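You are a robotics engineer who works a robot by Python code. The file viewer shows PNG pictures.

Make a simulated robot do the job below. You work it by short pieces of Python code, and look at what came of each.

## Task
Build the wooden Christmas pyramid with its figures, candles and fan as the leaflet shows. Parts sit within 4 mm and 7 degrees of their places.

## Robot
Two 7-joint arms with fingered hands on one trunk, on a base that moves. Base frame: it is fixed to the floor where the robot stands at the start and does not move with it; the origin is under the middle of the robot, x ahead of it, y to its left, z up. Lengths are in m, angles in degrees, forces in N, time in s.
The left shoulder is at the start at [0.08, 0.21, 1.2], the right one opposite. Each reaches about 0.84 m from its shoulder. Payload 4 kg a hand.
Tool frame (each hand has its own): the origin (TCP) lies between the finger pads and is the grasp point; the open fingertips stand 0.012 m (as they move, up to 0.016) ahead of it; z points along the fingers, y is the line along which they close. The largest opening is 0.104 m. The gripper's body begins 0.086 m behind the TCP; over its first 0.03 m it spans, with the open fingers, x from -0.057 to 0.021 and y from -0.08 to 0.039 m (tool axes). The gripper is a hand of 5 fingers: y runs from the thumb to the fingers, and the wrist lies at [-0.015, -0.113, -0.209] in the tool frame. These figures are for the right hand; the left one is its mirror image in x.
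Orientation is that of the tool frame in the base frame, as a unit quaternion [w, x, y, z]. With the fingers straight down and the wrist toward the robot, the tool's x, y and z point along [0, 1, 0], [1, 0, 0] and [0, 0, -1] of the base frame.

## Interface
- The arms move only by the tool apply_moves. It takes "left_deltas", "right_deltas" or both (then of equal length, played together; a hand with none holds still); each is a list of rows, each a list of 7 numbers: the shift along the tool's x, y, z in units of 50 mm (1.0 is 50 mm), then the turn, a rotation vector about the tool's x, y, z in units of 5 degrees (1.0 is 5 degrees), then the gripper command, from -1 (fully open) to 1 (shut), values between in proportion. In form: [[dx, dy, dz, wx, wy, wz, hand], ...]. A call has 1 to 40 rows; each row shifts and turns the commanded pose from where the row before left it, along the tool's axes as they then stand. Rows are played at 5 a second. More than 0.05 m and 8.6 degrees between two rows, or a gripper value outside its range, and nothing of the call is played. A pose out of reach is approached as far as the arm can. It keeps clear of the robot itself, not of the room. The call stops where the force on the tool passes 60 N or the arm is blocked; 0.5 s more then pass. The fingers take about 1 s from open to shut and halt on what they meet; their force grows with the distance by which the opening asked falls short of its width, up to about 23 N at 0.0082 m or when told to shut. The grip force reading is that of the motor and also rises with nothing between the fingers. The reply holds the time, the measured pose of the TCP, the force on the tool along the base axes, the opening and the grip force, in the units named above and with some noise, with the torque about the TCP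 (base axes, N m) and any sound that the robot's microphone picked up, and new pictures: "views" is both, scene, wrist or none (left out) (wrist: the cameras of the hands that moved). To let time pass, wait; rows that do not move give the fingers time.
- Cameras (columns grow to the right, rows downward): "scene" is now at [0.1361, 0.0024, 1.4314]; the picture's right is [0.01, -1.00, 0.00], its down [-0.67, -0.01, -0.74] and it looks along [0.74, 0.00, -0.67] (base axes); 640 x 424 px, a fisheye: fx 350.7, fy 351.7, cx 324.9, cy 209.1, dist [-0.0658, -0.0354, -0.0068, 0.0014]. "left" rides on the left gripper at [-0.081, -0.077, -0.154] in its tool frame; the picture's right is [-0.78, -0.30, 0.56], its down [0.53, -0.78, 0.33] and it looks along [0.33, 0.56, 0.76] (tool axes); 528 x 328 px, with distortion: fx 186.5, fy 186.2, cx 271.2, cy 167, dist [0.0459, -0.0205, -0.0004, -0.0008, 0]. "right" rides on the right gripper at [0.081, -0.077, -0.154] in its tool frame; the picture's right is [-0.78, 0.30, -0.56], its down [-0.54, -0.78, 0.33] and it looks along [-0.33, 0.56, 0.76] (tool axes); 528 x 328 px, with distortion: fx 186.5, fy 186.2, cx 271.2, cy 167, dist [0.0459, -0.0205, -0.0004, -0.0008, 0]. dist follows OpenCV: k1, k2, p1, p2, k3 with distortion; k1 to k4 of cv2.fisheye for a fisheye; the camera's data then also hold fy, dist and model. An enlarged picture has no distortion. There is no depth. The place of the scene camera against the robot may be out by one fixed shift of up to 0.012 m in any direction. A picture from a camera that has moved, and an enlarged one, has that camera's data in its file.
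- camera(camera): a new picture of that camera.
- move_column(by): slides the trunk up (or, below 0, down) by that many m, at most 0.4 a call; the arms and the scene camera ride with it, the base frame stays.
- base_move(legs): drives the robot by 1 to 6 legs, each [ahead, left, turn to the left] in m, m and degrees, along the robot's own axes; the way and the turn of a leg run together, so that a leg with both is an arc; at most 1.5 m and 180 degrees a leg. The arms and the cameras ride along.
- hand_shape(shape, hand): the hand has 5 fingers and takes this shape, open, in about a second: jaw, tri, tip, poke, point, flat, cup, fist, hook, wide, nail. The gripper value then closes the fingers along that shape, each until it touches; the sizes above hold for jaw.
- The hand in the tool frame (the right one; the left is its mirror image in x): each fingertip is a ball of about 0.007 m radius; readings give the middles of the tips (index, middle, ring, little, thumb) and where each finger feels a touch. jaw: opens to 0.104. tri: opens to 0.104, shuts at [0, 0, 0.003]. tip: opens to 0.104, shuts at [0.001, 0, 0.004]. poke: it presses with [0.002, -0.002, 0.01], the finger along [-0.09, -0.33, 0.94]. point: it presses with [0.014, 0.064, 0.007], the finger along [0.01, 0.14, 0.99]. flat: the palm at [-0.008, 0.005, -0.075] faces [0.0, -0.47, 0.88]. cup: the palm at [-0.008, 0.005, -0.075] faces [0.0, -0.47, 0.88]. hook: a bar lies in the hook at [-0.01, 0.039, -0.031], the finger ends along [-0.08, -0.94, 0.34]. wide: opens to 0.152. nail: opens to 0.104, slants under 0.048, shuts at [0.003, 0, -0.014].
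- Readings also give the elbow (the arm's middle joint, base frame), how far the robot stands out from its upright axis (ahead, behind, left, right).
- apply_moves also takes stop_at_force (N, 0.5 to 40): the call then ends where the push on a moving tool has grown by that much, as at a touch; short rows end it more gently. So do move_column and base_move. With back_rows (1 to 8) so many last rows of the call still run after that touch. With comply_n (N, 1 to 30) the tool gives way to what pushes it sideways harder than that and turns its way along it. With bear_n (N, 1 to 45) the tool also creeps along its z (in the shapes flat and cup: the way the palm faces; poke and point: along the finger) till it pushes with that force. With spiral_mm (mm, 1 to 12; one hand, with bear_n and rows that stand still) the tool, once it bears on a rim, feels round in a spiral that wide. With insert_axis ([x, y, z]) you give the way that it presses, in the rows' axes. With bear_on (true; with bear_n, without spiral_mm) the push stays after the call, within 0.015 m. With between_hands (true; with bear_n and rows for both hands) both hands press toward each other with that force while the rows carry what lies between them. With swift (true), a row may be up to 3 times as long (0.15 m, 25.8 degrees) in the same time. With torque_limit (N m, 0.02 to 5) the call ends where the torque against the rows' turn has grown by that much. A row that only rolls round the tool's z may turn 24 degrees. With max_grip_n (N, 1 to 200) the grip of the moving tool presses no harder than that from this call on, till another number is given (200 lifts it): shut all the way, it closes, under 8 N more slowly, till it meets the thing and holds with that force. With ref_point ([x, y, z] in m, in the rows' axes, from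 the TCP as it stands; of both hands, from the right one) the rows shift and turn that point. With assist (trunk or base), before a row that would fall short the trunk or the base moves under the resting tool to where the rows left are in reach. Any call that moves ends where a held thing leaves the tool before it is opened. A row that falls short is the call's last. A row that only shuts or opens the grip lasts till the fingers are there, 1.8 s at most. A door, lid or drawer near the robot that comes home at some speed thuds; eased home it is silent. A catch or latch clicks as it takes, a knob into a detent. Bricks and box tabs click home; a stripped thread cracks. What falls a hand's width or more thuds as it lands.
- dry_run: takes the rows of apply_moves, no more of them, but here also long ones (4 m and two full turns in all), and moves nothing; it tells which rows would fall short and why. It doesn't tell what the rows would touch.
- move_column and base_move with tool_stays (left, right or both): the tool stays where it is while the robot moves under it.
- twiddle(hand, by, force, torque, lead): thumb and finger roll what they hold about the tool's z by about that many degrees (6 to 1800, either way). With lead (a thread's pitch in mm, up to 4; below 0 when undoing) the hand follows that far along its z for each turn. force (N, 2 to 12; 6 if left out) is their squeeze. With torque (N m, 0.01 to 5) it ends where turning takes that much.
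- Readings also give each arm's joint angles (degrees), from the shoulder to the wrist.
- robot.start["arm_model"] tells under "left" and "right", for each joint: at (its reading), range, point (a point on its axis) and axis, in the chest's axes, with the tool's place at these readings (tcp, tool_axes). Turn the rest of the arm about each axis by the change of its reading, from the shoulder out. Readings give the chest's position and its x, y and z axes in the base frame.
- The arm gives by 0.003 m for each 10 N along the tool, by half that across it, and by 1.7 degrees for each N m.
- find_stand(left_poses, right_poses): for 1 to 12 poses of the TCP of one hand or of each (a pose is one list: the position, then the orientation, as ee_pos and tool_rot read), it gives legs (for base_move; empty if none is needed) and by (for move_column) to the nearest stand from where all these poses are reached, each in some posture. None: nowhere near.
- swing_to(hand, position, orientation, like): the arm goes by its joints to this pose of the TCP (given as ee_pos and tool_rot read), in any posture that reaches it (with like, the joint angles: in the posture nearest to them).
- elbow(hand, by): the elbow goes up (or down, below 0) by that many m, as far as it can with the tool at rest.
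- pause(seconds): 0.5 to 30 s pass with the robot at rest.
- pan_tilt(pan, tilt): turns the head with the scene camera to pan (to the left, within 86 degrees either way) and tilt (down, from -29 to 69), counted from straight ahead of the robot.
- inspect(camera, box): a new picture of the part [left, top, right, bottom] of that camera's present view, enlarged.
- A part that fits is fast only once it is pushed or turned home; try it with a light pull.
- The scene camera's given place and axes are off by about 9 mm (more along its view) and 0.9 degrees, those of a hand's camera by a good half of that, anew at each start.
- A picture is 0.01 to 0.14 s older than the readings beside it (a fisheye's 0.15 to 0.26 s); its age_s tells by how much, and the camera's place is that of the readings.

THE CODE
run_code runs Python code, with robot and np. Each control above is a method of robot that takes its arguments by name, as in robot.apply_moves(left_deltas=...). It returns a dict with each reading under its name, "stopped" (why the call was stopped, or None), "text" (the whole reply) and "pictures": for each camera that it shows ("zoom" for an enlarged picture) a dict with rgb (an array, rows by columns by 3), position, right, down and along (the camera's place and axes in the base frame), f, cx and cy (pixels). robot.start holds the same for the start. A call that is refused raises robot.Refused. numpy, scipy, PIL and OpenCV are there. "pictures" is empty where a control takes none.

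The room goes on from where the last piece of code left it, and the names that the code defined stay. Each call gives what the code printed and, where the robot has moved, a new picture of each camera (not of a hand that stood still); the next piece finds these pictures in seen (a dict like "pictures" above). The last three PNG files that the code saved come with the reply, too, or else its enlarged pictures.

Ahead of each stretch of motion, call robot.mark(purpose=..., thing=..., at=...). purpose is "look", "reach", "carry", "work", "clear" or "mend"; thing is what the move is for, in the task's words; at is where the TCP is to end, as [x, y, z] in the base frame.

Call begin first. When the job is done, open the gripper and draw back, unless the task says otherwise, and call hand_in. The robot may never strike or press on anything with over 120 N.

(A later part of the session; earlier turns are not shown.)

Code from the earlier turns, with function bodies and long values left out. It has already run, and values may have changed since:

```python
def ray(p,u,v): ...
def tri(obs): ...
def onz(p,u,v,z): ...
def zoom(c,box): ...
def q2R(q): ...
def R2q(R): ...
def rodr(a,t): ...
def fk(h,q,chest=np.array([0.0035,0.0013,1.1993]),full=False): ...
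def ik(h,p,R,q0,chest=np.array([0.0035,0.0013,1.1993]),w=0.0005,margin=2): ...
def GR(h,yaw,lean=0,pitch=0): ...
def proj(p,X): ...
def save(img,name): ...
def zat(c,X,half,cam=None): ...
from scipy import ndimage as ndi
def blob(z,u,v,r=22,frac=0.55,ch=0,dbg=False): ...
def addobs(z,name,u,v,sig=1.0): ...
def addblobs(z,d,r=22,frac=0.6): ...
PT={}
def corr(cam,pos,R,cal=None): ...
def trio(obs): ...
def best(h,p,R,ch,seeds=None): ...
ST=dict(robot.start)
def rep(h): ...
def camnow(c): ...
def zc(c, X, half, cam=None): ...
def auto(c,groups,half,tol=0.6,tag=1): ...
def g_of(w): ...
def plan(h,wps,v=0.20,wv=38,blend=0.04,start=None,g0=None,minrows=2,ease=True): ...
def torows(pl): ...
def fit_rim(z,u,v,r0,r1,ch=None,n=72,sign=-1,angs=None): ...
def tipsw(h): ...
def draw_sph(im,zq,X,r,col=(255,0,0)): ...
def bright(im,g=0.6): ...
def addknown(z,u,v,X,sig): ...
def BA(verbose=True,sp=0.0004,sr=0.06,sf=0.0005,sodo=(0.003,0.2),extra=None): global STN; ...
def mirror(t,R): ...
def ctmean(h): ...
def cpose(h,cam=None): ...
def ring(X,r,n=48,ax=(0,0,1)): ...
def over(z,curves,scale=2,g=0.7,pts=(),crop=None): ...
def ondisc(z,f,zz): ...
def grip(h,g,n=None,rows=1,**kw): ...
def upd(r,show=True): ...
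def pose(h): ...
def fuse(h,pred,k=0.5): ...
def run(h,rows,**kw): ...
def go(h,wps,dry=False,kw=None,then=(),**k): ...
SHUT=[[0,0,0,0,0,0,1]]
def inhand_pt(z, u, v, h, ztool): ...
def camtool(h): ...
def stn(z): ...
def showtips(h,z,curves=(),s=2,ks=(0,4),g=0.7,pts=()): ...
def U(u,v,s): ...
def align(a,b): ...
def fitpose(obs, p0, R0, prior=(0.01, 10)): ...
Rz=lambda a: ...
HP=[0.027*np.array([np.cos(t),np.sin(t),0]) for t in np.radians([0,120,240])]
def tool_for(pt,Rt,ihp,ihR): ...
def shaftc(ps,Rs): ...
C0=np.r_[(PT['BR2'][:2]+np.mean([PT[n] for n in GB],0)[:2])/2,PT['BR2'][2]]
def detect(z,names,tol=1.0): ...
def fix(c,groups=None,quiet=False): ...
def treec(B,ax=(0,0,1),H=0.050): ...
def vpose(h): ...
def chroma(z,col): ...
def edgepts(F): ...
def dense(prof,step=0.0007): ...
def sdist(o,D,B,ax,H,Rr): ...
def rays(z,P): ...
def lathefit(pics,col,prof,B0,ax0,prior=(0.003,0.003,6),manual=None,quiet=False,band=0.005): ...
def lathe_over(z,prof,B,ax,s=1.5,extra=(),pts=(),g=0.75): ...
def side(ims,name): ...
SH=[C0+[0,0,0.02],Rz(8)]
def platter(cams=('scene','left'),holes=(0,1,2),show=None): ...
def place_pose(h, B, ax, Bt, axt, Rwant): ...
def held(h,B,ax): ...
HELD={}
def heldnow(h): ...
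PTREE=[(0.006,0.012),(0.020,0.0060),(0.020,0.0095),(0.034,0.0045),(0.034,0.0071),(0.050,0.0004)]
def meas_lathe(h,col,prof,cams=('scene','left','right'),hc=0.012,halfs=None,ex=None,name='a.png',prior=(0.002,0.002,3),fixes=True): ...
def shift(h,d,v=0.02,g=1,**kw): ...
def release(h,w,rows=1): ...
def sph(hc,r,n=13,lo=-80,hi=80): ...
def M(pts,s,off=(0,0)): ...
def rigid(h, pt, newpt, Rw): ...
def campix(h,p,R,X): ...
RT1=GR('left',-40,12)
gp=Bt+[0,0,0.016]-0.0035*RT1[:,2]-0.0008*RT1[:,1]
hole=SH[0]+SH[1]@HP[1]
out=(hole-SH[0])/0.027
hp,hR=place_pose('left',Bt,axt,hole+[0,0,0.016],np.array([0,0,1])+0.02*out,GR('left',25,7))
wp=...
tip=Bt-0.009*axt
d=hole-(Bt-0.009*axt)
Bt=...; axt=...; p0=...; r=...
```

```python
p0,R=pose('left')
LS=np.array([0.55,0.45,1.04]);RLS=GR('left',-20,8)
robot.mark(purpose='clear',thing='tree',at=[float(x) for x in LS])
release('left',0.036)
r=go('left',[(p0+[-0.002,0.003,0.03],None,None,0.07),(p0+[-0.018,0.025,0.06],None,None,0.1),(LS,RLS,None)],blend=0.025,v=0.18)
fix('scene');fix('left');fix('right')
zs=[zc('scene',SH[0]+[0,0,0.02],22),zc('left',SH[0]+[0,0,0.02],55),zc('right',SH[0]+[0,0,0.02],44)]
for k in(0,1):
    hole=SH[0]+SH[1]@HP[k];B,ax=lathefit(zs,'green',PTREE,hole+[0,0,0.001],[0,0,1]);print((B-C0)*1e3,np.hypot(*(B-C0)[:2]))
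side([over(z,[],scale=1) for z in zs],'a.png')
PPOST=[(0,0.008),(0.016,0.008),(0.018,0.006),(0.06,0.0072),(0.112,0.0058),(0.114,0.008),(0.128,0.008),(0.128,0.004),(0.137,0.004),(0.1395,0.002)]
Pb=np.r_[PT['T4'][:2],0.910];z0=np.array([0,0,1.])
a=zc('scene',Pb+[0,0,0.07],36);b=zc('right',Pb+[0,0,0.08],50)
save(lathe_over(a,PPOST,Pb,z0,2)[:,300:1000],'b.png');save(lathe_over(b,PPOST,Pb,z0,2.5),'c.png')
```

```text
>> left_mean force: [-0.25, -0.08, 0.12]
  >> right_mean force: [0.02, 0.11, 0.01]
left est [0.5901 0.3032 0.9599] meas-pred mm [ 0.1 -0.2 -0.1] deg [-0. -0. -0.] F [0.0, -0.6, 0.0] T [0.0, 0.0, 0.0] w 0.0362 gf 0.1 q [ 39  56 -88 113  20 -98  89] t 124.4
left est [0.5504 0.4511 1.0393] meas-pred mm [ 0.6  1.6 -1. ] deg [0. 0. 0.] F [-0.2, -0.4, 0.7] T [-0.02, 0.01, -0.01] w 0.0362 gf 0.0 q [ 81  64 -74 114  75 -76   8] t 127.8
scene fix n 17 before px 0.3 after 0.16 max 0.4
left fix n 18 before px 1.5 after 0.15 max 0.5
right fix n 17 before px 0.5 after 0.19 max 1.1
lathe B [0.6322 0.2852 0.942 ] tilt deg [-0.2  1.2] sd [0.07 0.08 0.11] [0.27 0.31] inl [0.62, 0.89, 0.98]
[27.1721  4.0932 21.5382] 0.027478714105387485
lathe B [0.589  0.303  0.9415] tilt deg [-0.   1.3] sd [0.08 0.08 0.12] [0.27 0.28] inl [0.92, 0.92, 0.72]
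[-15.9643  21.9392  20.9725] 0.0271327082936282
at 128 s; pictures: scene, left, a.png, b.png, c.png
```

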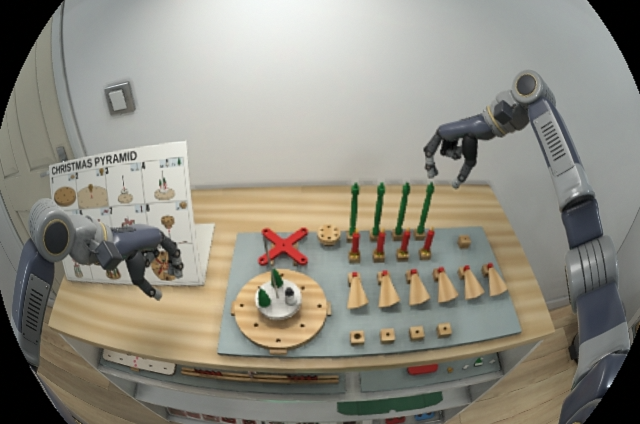

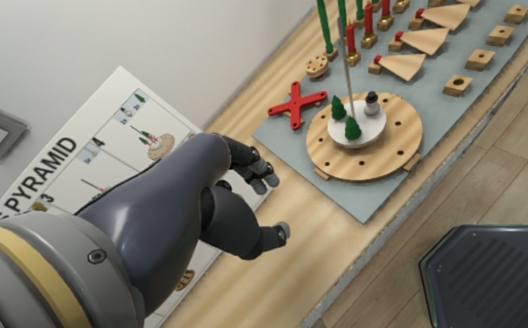

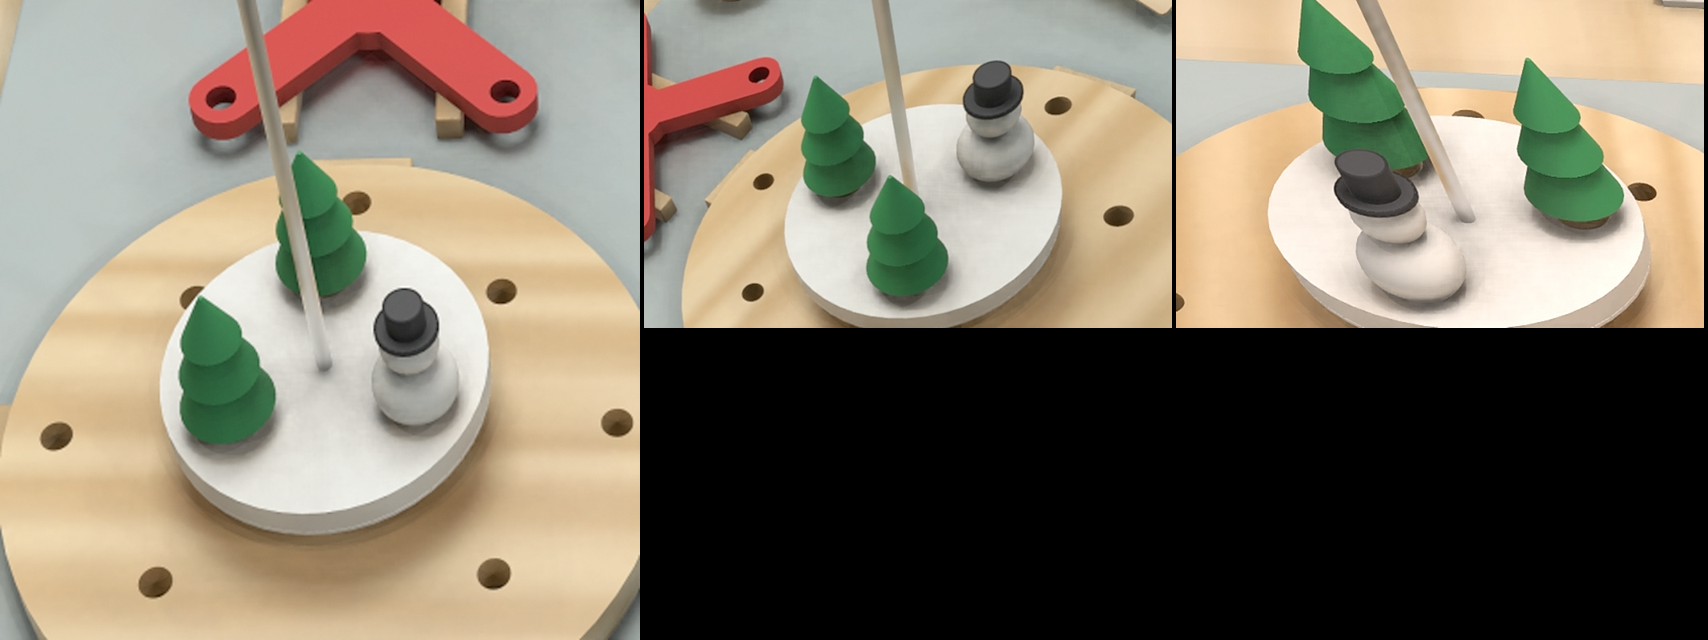

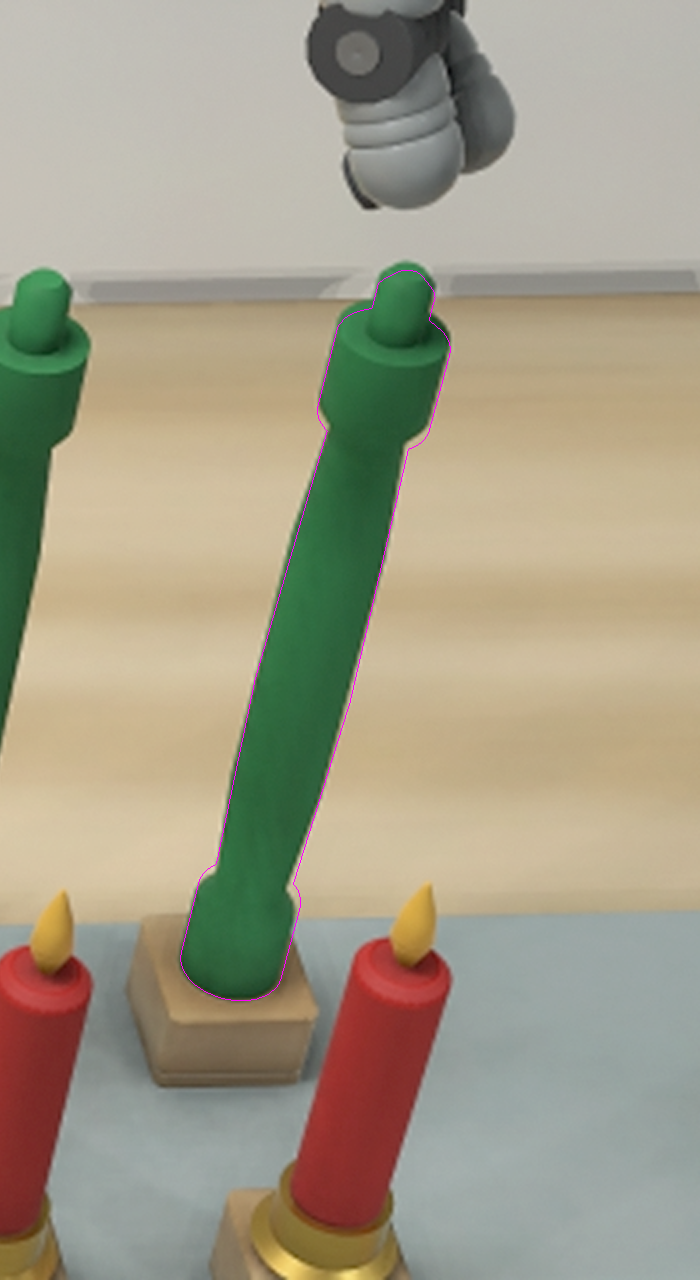

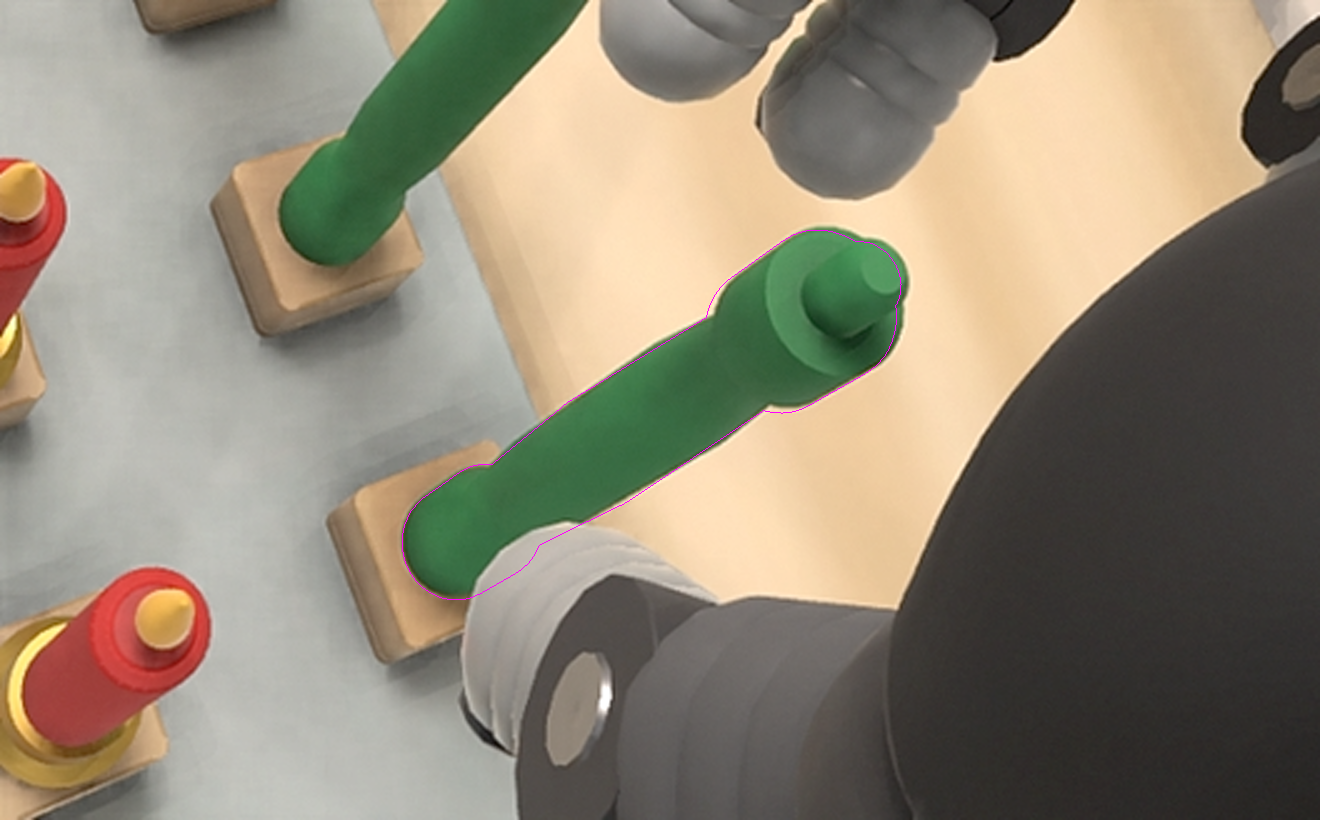

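```python
PPOST=[(-0.012,0.0022),(-0.009,0.004),(0,0.004),(0,0.008),(0.0135,0.008),(0.018,0.0056),(0.04,0.0067),(0.065,0.0071),(0.09,0.0067),(0.112,0.0056),(0.1165,0.008),(0.129,0.008),(0.129,0.004),(0.138,0.004),(0.141,0.0022)]
POSTS={}
for n in ['T1','T2','T3','T4']:
    Pb=np.r_[PT[n][:2],0.910]
    zs=[z for z in [zc('scene',Pb+[0,0,0.07],36),zc('right',Pb+[0,0,0.08],50),zc('left',Pb+[0,0,0.05],60)] if z is not None]
    POSTS[n]=lathefit(zs,'green',PPOST[3:],Pb,z0,prior=(0.002,0.001,1))
def pick(h,B,hg,R,wopen,yoff,fn,via=(),lift=((0.014,0.03),(0.03,0.06)),above=0.035,ax=z0,v=0.15,thing=None,dest=None,need=3):
    gp=B+hg*ax-0.0035*R[:,2]-yoff*R[:,1]
    robot.mark(purpose='reach',thing=thing,at=[float(x) for x in gp])
    wp=list(via)+[(gp+[0,0,above],R,g_of(wopen)),(gp,R,g_of(wopen),0.05)]
    r=go(h,wp,dry=True,v=v,blend=0.02)
    assert 'every row' in r['text']
    r=go(h,wp,v=v,blend=0.02,then=SHUT,kw=dict(max_grip_n=fn))
    fix(h,quiet=True);held(h,B,ax);p0,_=pose(h)
    if ST.get(h+'_touch') and sum(t is not None for t in ST[h+'_touch'])>=need:
        robot.mark(purpose='carry',thing=thing,at=[float(x) for x in dest+gp-B])
        r=go(h,[(p0+[0,0,d],None,1,s) for d,s in lift],blend=0);return not r['stopped']
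    print('NOT LIFTED');return False
RPR=GR('right',40,0)
ok=pick('right',POSTS['T4'][0],0.1215,RPR,0.034,0.001,12,thing='post',dest=PT['Pbr'])
HP_=dict(scene=40,right=62,left=62)
Bp,axp=meas_lathe('right','green',PPOST,cams=('scene','right'),hc=0.06,halfs=HP_,prior=(0.004,0.002,4));print(HELD['right'])
```

```text
lathe B [0.7967 0.1406 0.9106] tilt deg [ 0.1 -0. ] sd [0.09 0.07 0.17] [0.12 0.1 ] inl [0.9, 0.75, 0.76]
lathe B [0.7996 0.089  0.9101] tilt deg [-0.1 -0.1] sd [0.11 0.07 0.19] [0.12 0.1 ] inl [0.95, 0.79, 0.49]
lathe B [0.8021 0.037  0.9099] tilt deg [ 0.1 -0.1] sd [0.16 0.07 0.25] [0.15 0.1 ] inl [0.95, 0.67]
lathe B [ 0.8045 -0.015   0.9098] tilt deg [-0.1 -0. ] sd [0.19 0.07 0.28] [0.13 0.09] inl [0.98, 0.82]
7 rows: every row is in reach
right est [ 0.8042 -0.017   1.0343] meas-pred mm [ 0.6 -1.8 -0.7] deg [-0.1 -0.1  0.2] F [0.0, -0.1, -0.1] T [0.0, -0.04, -0.01] w 0.0085 gf 12.0 q [ 26  71 -46  50  64 -75 -31] t 131.1
  touch [[0.0061, 0.0065, 0.0038], [-0.005, 0.0065, 0.0047], None, None, [0.0007, -0.0071, 0.0016]] tips [[0.0094, 0.0107, 0.0036], [-0.0085, 0.0091, 0.0032], [0.0, -0.0122, 0.0018]]
right est [ 0.8041 -0.0169  1.0645] meas-pred mm [-0.2  0.2  0.3] deg [-0.   0.1  0.1] F [0.0, -0.1, -0.4] T [0.0, 0.0, -0.01] w 0.0074 gf 12.0 q [ 25  74 -44  49  64 -78 -30] t 132.4
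  touch [[0.0063, 0.0062, 0.0045], [-0.0059, 0.0059, 0.0051], None, None, [0.0011, -0.0068, 0.0034]] tips [[0.0094, 0.0107, 0.0036], [-0.0098, 0.0088, 0.0043], [0.0007, -0.0121, 0.0032]]
lathe B [ 0.7999 -0.0154  0.9404] tilt deg [ 1.5 -0.2] sd [0.51 0.16 0.59] [0.25 0.12] inl [0.74, 0.51]
(array([ 0.0048, -0.0026,  0.1244]), array([-0.0221,  0.0179, -0.9996]))
at 132 s; pictures: scene, right, a.png
```

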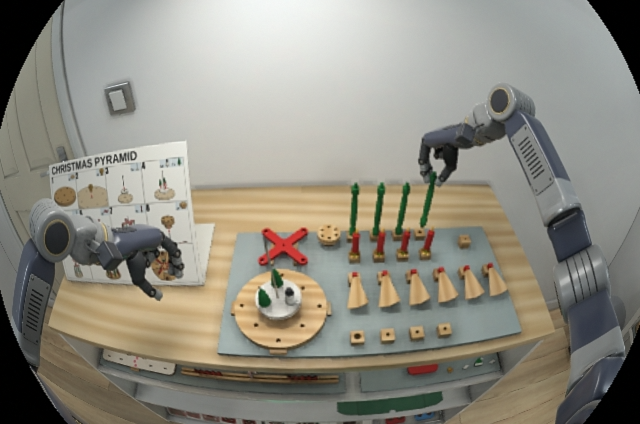

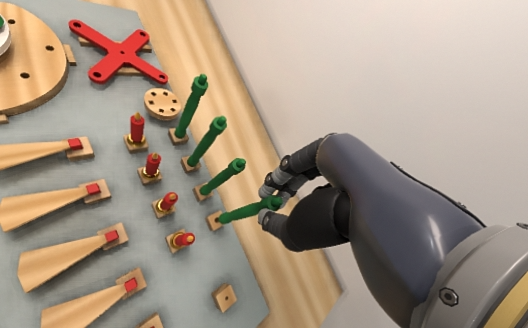

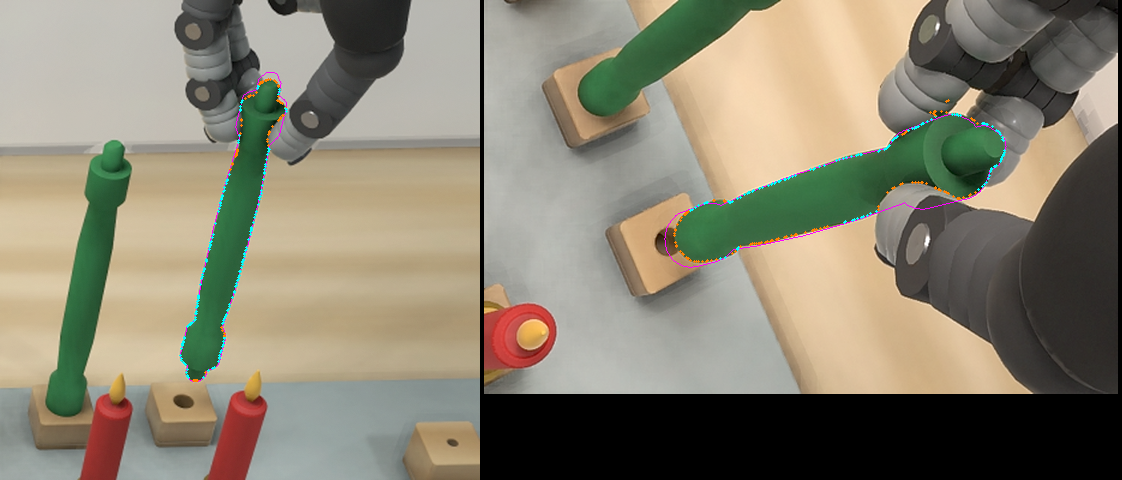

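```python
STILL=[[0,0,0,0,0,0,1]]
HELD['right']=(np.array([0.003,-0.0015,0.125]),np.array([-0.012,0.012,-1])/np.linalg.norm([-0.012,0.012,-1]))
Bp,axp=heldnow('right');hole=PT['Pbr']
hp,hR=place_pose('right',Bp,axp,hole+[0,0,0.024],z0,GR('right',55,0))
p0,R=pose('right')
wp=[(np.r_[p0[:2]+[-0.008,0],1.14],None,1),([0.70,0.0,1.14],None,1),(hp+[0.012,-0.04,0.05],hR,1),(hp+[0,0,0.018],hR,1,0.1),(hp,hR,1,0.05)]
r=go('right',wp,dry=True,v=0.17,blend=0.035)
assert 'every row' in r['text']
r=go('right',wp,v=0.17,blend=0.035,then=STILL)
HP_=dict(scene=42,right=62,left=80)
exP=lambda B,ax:[ring(hole,0.00425)]
Bp,axp=meas_lathe('right','green',PPOST,hc=0.06,halfs=HP_,prior=(0.004,0.002,4),ex=exP);print('to go',(hole-(Bp-0.012*axp))*1e3)
c=zc('left',Bp,44);a=zc('scene',Bp,18);side([lathe_over(a,PPOST,Bp,axp,1,exP(0,0)),lathe_over(c,PPOST,Bp,axp,1.9,exP(0,0))],'b.png')
```

```text
17 rows: every row is in reach
right est [0.6508 0.2399 1.0601] meas-pred mm [ 0.1 -0.3  1.2] deg [ 0.2  0.2 -0. ] F [0.3, -0.2, -0.4] T [-0.03, -0.01, -0.04] w 0.0065 gf 11.7 q [ 11  66 -55  83  57 -80   1] t 136.8
  touch [[0.0064, 0.0066, 0.0041], [-0.0047, 0.0062, 0.0046], None, None, [0.0004, -0.0075, 0.0029]] tips [[0.0099, 0.0085, 0.004], [-0.0081, 0.0083, 0.0044], [-0.0012, -0.0114, 0.0026]]
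lathe B [0.6454 0.2447 0.938 ] tilt deg [ 2.  -1.4] sd [0.18 0.08 0.35] [0.16 0.1 ] inl [0.53, 0.41, 0.49]
to go [  4.5198  -4.0827 -15.807 ]
at 137 s; pictures: scene, right, a.png, b.png
```

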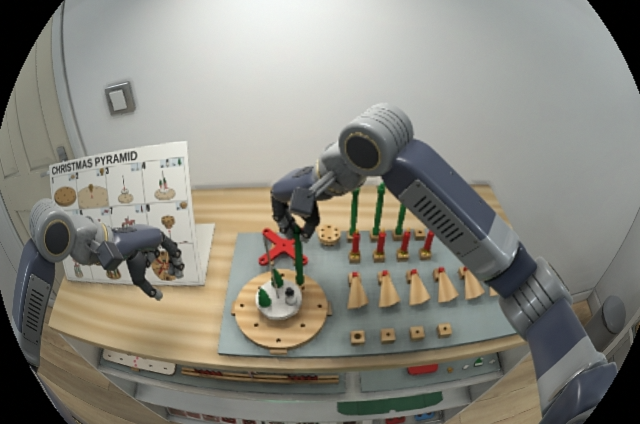

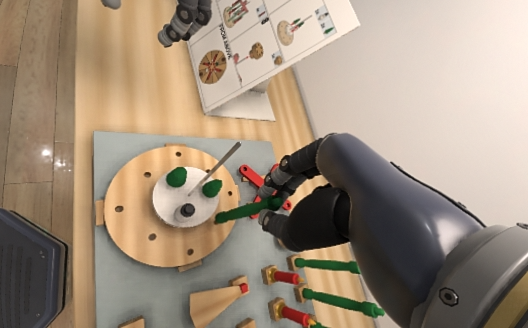

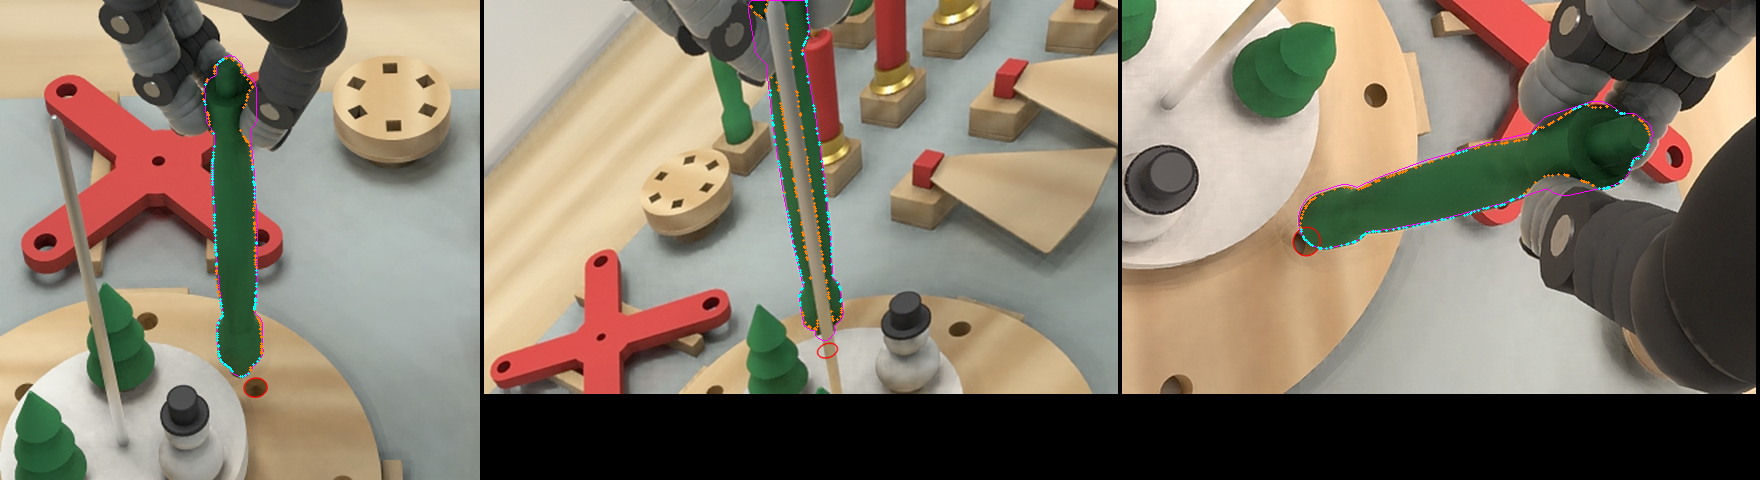

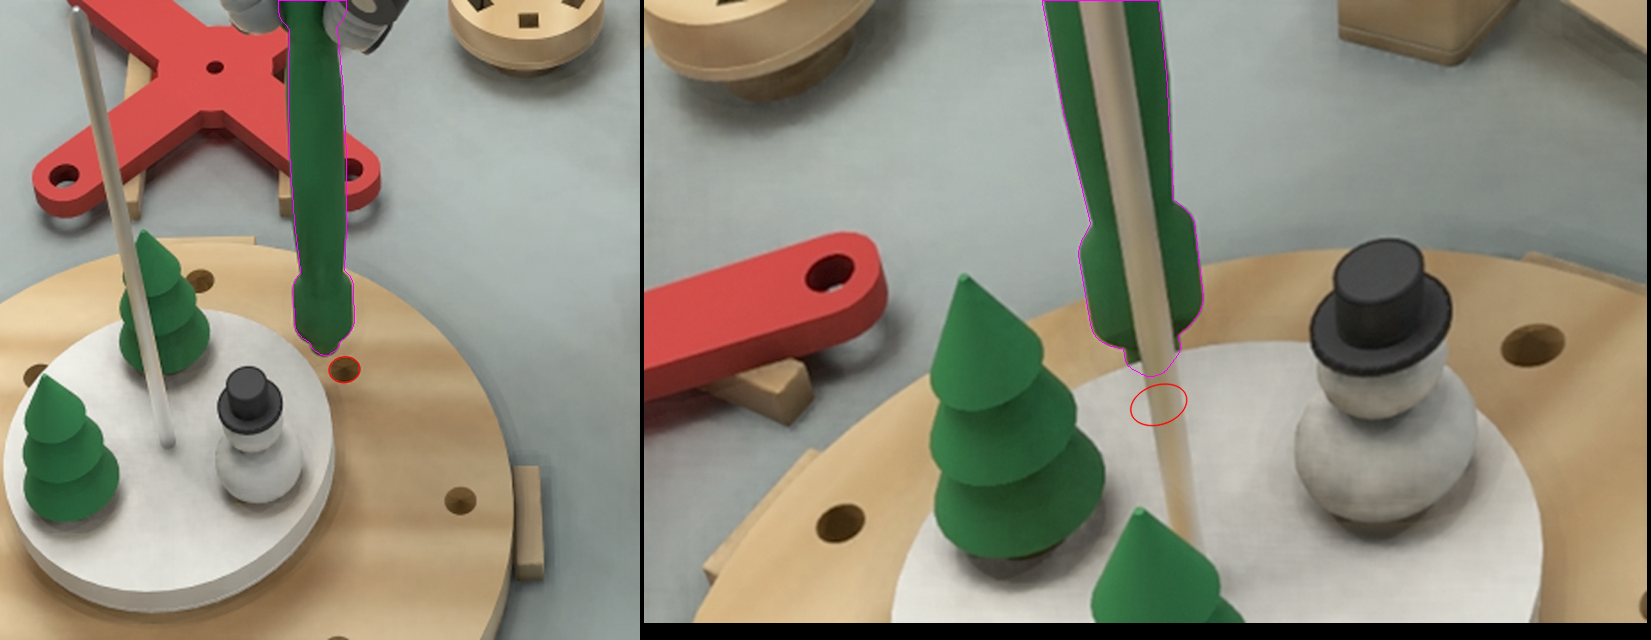

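```python
_edgepts=edgepts
def edges(z,col):
    F=chroma(z,col);P=_edgepts(F)
    if len(P)==0:return P
    m=ndi.gaussian_filter((F>0).astype(float),1.8);gy,gx=np.gradient(m)
    n=-np.c_[ndi.map_coordinates(gx,[P[:,1],P[:,0]],order=1),ndi.map_coordinates(gy,[P[:,1],P[:,0]],order=1)];L=np.linalg.norm(n,axis=1);k=L>0.12;P,n=P[k],n[k]/L[k,None]
    ts=np.arange(-3,4.01,0.25);Q=P[:,None,:]+ts[None,:,None]*n[:,None,:];im=z['rgb'].astype(float)
    C=np.stack([ndi.map_coordinates(im[...,c],[Q[...,1],Q[...,0]],order=1,mode='nearest') for c in range(3)],-1)
    ci=C[:,:4].mean(1);co=C[:,-4:].mean(1);d=co-ci;s=((C-ci[:,None])*d[:,None]).sum(-1)/np.maximum((d*d).sum(-1),1)[:,None]
    j=np.clip(np.argmax(s>0.5,axis=1),1,len(ts)-1);i=np.arange(len(P));t=ts[j-1]+0.25*(0.5-s[i,j-1])/np.maximum(s[i,j]-s[i,j-1],1e-3)
    k=(np.linalg.norm(d,axis=1)>35)&(t>-1.5)&(t<2.8)
    return (P+t[:,None]*n)[k]
import inspect as _i
def lathefit(pics,col,prof,B0,ax0,prior=(0.003,0.003,6),manual=None,quiet=False,band=0.006):
    H,Rr=dense(prof,max(0.0007,(max(p[0] for p in prof)-min(p[0] for p in prof))/130));ax0=np.array(ax0,float);B0=np.array(B0,float);hm=0.5*(H.min()+H.max());data=[]
    for i,z in enumerate(pics):
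        P=edges(z,col) if manual is None else np.array(manual[i],float)
        if len(P)==0:continue
        o,D=rays(z,P);s=sdist(o,D,B0,ax0,H[::3],Rr[::3]);k=np.abs(s)<(band if manual is None else 1);P,D=P[k],D[k]
        if len(P)>300:j=np.random.RandomState(0).choice(len(P),300,replace=False);P,D=P[j],D[j]
        if len(P):data.append((z,P,o,D))
    def un(x):
        ax=ax0+np.r_[x[3:5],0];ax/=np.linalg.norm(ax);return B0+hm*ax0+x[:3]-hm*ax,ax
    pri=np.r_[prior[0],prior[0],prior[1],np.radians(prior[2]),np.radians(prior[2])]
    def S(x):
        B,ax=un(x);return np.concatenate([sdist(o,D,B,ax,H,Rr) for z,P,o,D in data])
    x=np.zeros(5)
    for c in [0.004,0.003,0.002,0.0012,0.0009,0.0007,0.0006,0.0005,0.0005]:
        for it in range(2):
            s=S(x);J=np.array([(S(x+e*1e-5)-s)/1e-5 for e in np.eye(5)]).T
            cs=np.where(s>0,c*1.5,c);w=1/(1+(s/cs)**2)**2/(0.0003**2)*(0.08 if manual is None else 1)
            A=J.T@(J*w[:,None])+np.diag(1/pri**2);x=x+np.linalg.solve(A,-J.T@(w*s)-x/pri**2)
    B,ax=un(x);s=S(x);sd=np.sqrt(np.diag(np.linalg.inv(A)));i=0;inl=[]
    for z,P,o,D in data:
        ss=s[i:i+len(P)];z['_pts']=(P,np.abs(ss)<0.0004);inl.append((round(float(z['_pts'][1].mean()),2),round(float(np.median(ss[np.abs(ss)<0.001]))*1e3,2) if (np.abs(ss)<0.001).any() else None));i+=len(P)
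    if not quiet:print('lathe B',B,'tilt deg',np.degrees(ax[:2]).round(1),'sd',(sd[:3]*1e3).round(2),np.degrees(sd[3:]).round(2),'inl',inl)
    return B,ax
Bp,axp=meas_lathe('right','green',PPOST,hc=0.06,halfs=HP_,prior=(0.004,0.004,4),ex=exP,fixes=False);print('to go',(hole-(Bp-0.012*axp))*1e3,HELD['right'])
```

```text
lathe B [0.6452 0.2449 0.9376] tilt deg [ 1.9 -1.5] sd [0.13 0.06 0.25] [0.12 0.08] inl [(0.6, 0.02), (0.48, -0.05), (0.54, 0.01)]
to go [  4.7079  -4.2503 -15.3693] (array([ 0.0089, -0.0019,  0.1238]), array([-0.0512,  0.0124, -0.9986]))
at 137 s; pictures: a.png
```

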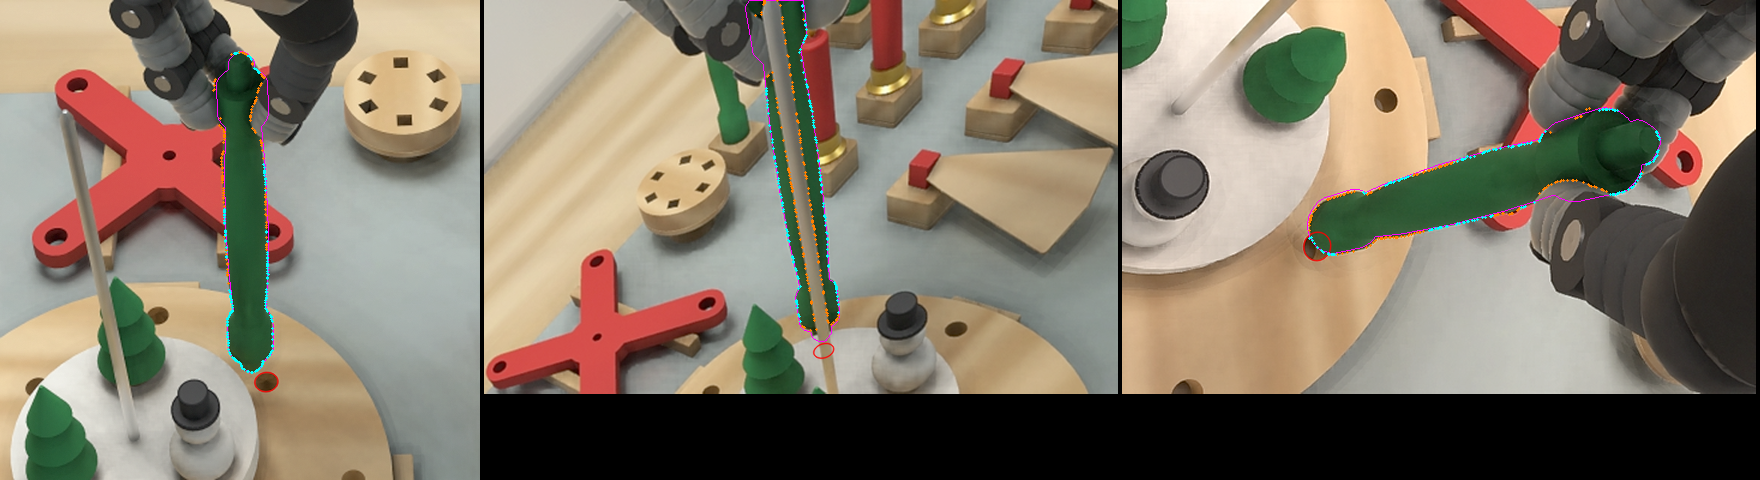

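```python
def approach(h,B,ax,peg,hole,clear,axt=z0,v=0.025):
    tip=B-peg*ax;w=rigid(h,tip,hole+clear*axt,align(ax,axt))
    return go(h,[(w[0],w[1],1,v)],blend=0,wv=10,then=STILL)
r=approach('right',Bp,axp,0.012,hole,0.004)
Bp,axp=meas_lathe('right','green',PPOST,hc=0.06,halfs=HP_,prior=(0.003,0.003,2),ex=exP);print('to go',(hole-(Bp-0.012*axp))*1e3,HELD['right'])
b=zc('right',Bp,44);a=zc('scene',Bp,18);side([lathe_over(a,PPOST,Bp,axp,2,exP(0,0))[340:940,340:940],lathe_over(b,PPOST,Bp,axp,1.9,exP(0,0))],'b.png')
```

```text
right est [0.6512 0.2396 1.0496] meas-pred mm [0.7 0.6 1.7] deg [ 0.  -0.2 -0.1] F [0.5, 0.6, 0.6] T [0.01, -0.02, 0.01] w 0.0071 gf 11.7 q [ 11  66 -58  84  54 -78   2] t 138.2
  touch [[0.0065, 0.0064, 0.0038], [-0.0053, 0.0063, 0.0043], None, None, [0.0005, -0.0073, 0.0025]] tips [[0.0099, 0.0085, 0.004], [-0.0081, 0.0083, 0.0044], [0.0, -0.0123, 0.002]]
lathe B [0.6508 0.2399 0.9264] tilt deg [0.  0.8] sd [0.13 0.05 0.26] [0.13 0.07] inl [(0.82, 0.07), (0.42, -0.04), (0.83, 0.01)]
to go [-1.3088  1.1981 -4.1537] (array([ 0.008 , -0.0032,  0.1244]), array([-0.0485,  0.0255, -0.9985]))
at 138 s; pictures: scene, right, a.png, b.png
```

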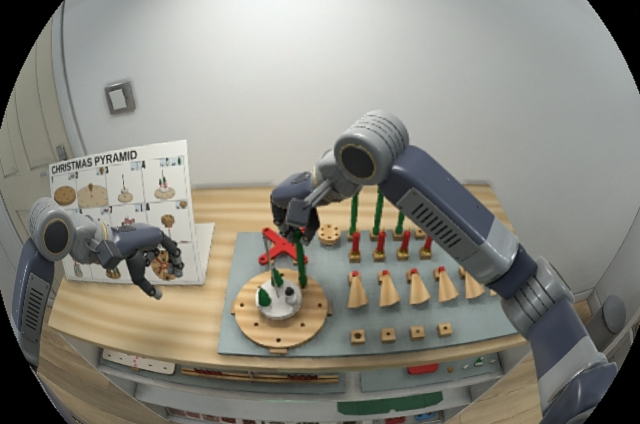

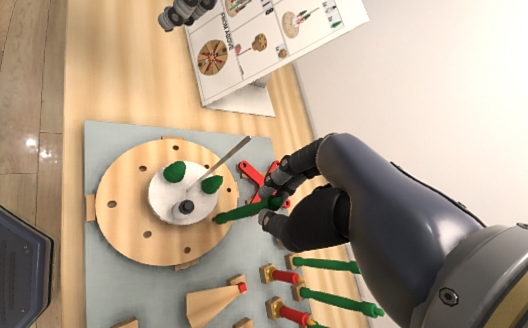

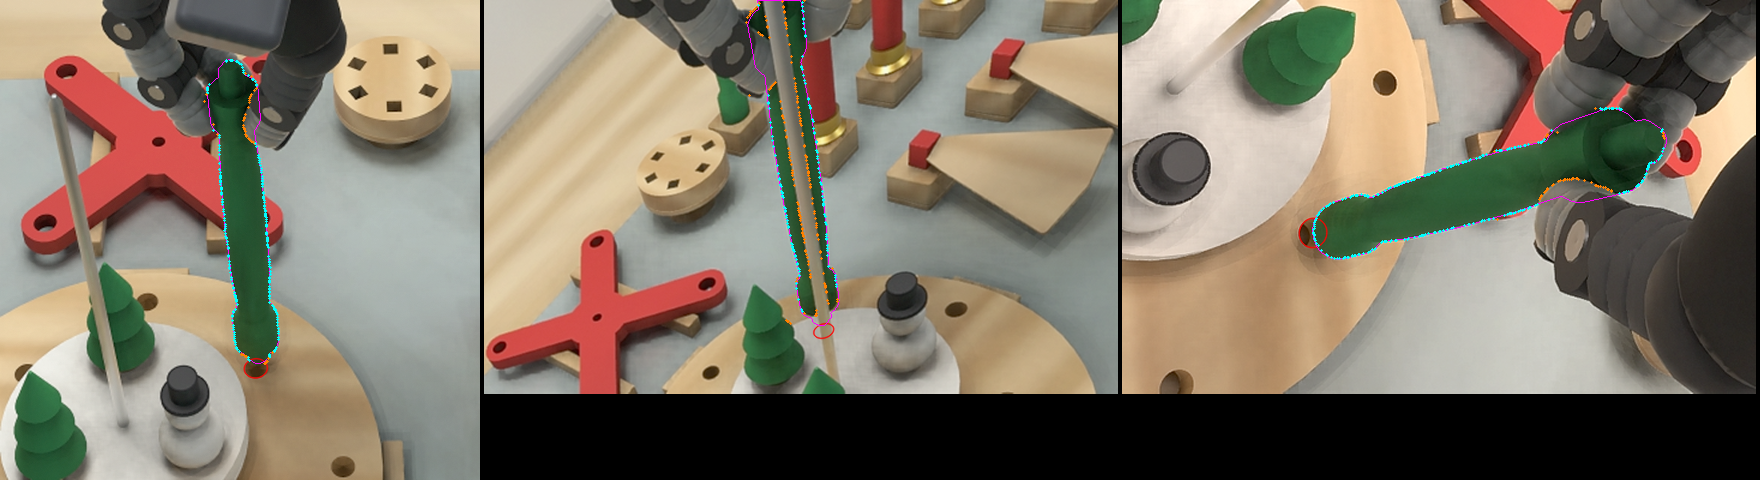

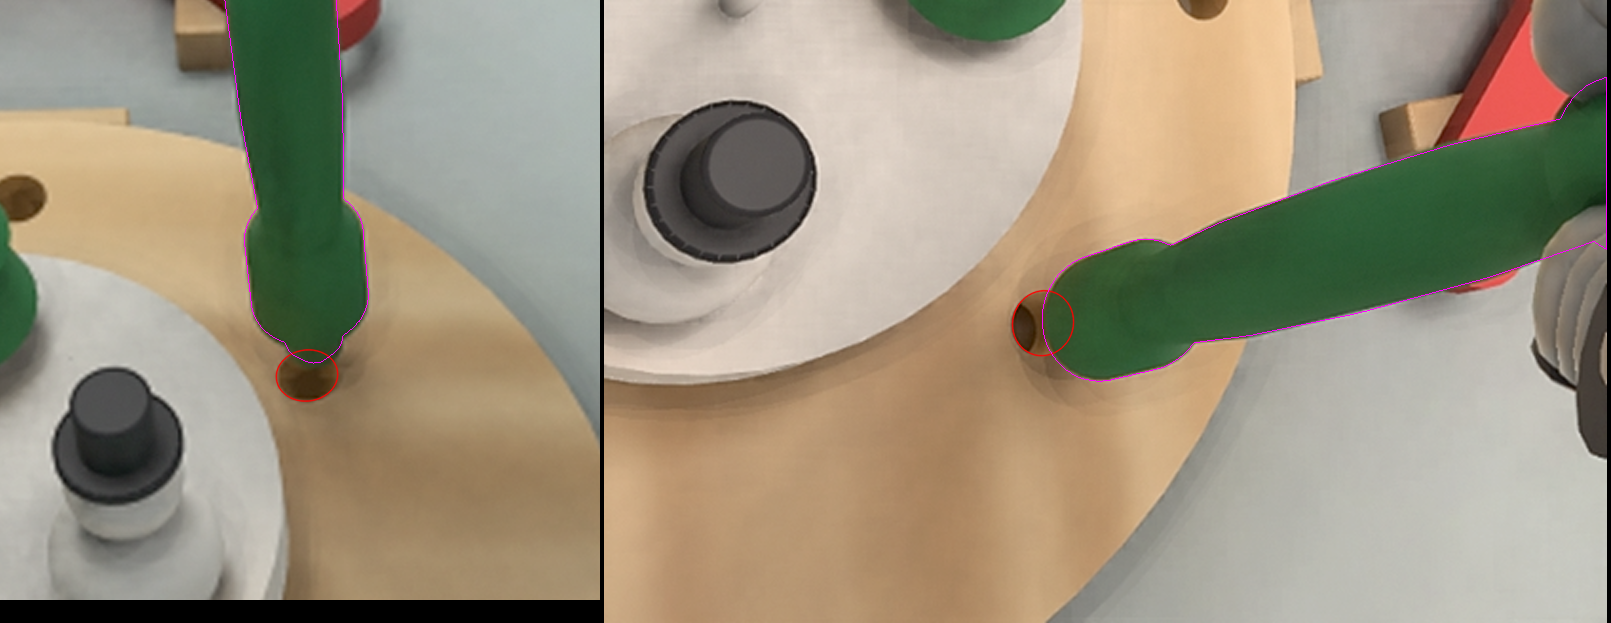

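```python
def insert(h,B,ax,peg,hole,over_=0.003,f=4,axt=z0,v=0.015,k=1.0):
    tip=B-peg*ax;Rw=align(ax,ax+k*(axt-ax));w1=rigid(h,tip,hole+0.001*axt,Rw);w2=rigid(h,tip,hole-(peg+over_)*axt,Rw)
    return go(h,[(w1[0],w1[1],1,0.012),(w2[0],w2[1],1,v)],blend=0,wv=6,kw=dict(stop_at_force=f))
r=insert('right',Bp,axp,0.012,hole)
Bp,axp=meas_lathe('right','green',PPOST[3:],hc=0.06,halfs=HP_,prior=(0.003,0.003,2),ex=exP);print('seat',(Bp-hole)*1e3)
```

```text
STOPPED: stopped in row 5 (right hand): the force on the tool changed by as much as was asked; the commanded pose now lies on the row's line, as far along as the tool got
right est [0.6504 0.2394 1.0435] meas-pred mm [ 0.6  0.6 13. ] deg [-0.1  0.  -0.1] F [-0.6, 1.0, 0.1] T [0.01, 0.02, 0.01] w 0.0079 gf 12.1 q [ 12  65 -58  84  54 -78   2] t 139.7
  touch [[0.0056, 0.0055, 0.0045], [-0.0038, 0.0068, 0.0063], None, None, [0.0007, -0.0067, 0.0022]] tips [[0.0078, 0.0096, 0.0033], [-0.0081, 0.0083, 0.0044], [0.0003, -0.0132, 0.0023]]
lathe B [0.6482 0.2389 0.9211] tilt deg [0.4 0.6] sd [0.12 0.05 0.28] [0.13 0.07] inl [(0.81, 0.04), (0.48, -0.03), (0.81, 0.01)]
seat [-1.3534 -2.0657 10.8765]
at 140 s; pictures: scene, right, a.png
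```

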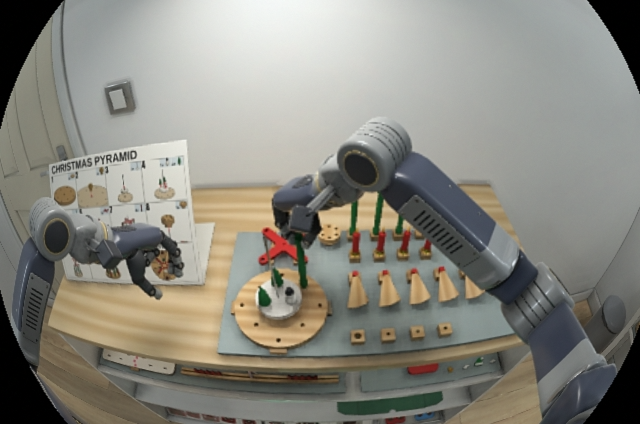

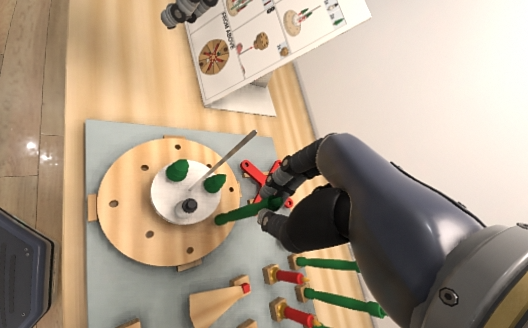

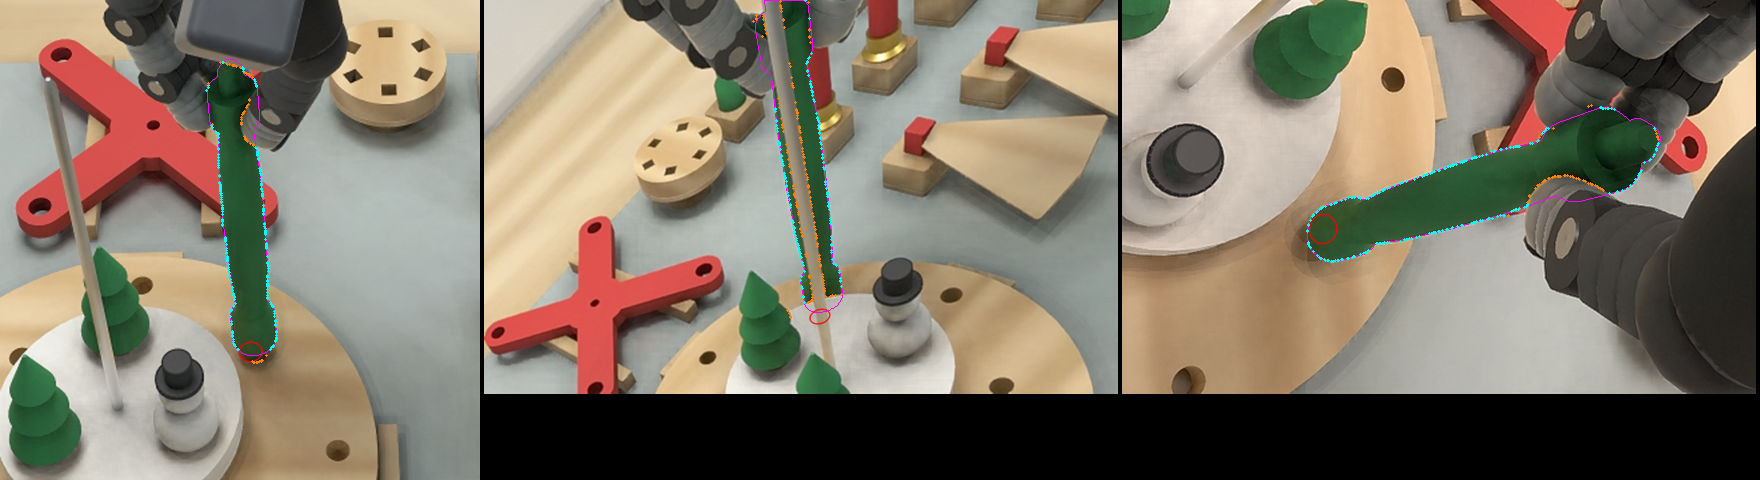

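```python
tip=Bp-0.012*axp;d=hole-tip;print(d*1e3)
p0,R=pose('right')
robot.mark(purpose='mend',thing='post',at=[float(x) for x in p0+[d[0],d[1],-0.011]])
r=go('right',[(p0+[0,0,0.003],None,1,0.015),(p0+[d[0],d[1],0.003],None,1,0.015)],blend=0,then=STILL)
Bp,axp=meas_lathe('right','green',PPOST,hc=0.06,halfs=HP_,prior=(0.003,0.003,2),ex=exP);d=hole-(Bp-0.012*axp);print('to go',d*1e3,HELD['right'])
```

```text
[1.4383 2.2011 1.1224]
right est [0.6514 0.2415 1.0467] meas-pred mm [-1.1 -0.4  0.5] deg [ 0.1 -0.  -0. ] F [0.4, -0.3, 0.3] T [-0.02, 0.06, 0.02] w 0.0065 gf 11.9 q [ 11  65 -58  84  54 -78   2] t 140.7
  touch [[0.0061, 0.0055, 0.0042], [-0.004, 0.0064, 0.0061], None, None, [0.0003, -0.0073, 0.0022]] tips [[0.009, 0.0097, 0.0035], [-0.0081, 0.0083, 0.0044], [-0.0006, -0.0121, 0.0026]]
lathe B [0.6505 0.2392 0.9234] tilt deg [-0.2  1.4] sd [0.14 0.06 0.3 ] [0.16 0.09] inl [(0.52, 0.02), (0.43, -0.08), (0.73, -0.01)]
to go [-1.0324  2.0481 -1.2278] (array([ 0.0058, -0.0055,  0.1242]), array([-0.0306,  0.0416, -0.9987]))
at 141 s; pictures: scene, right, a.png
```

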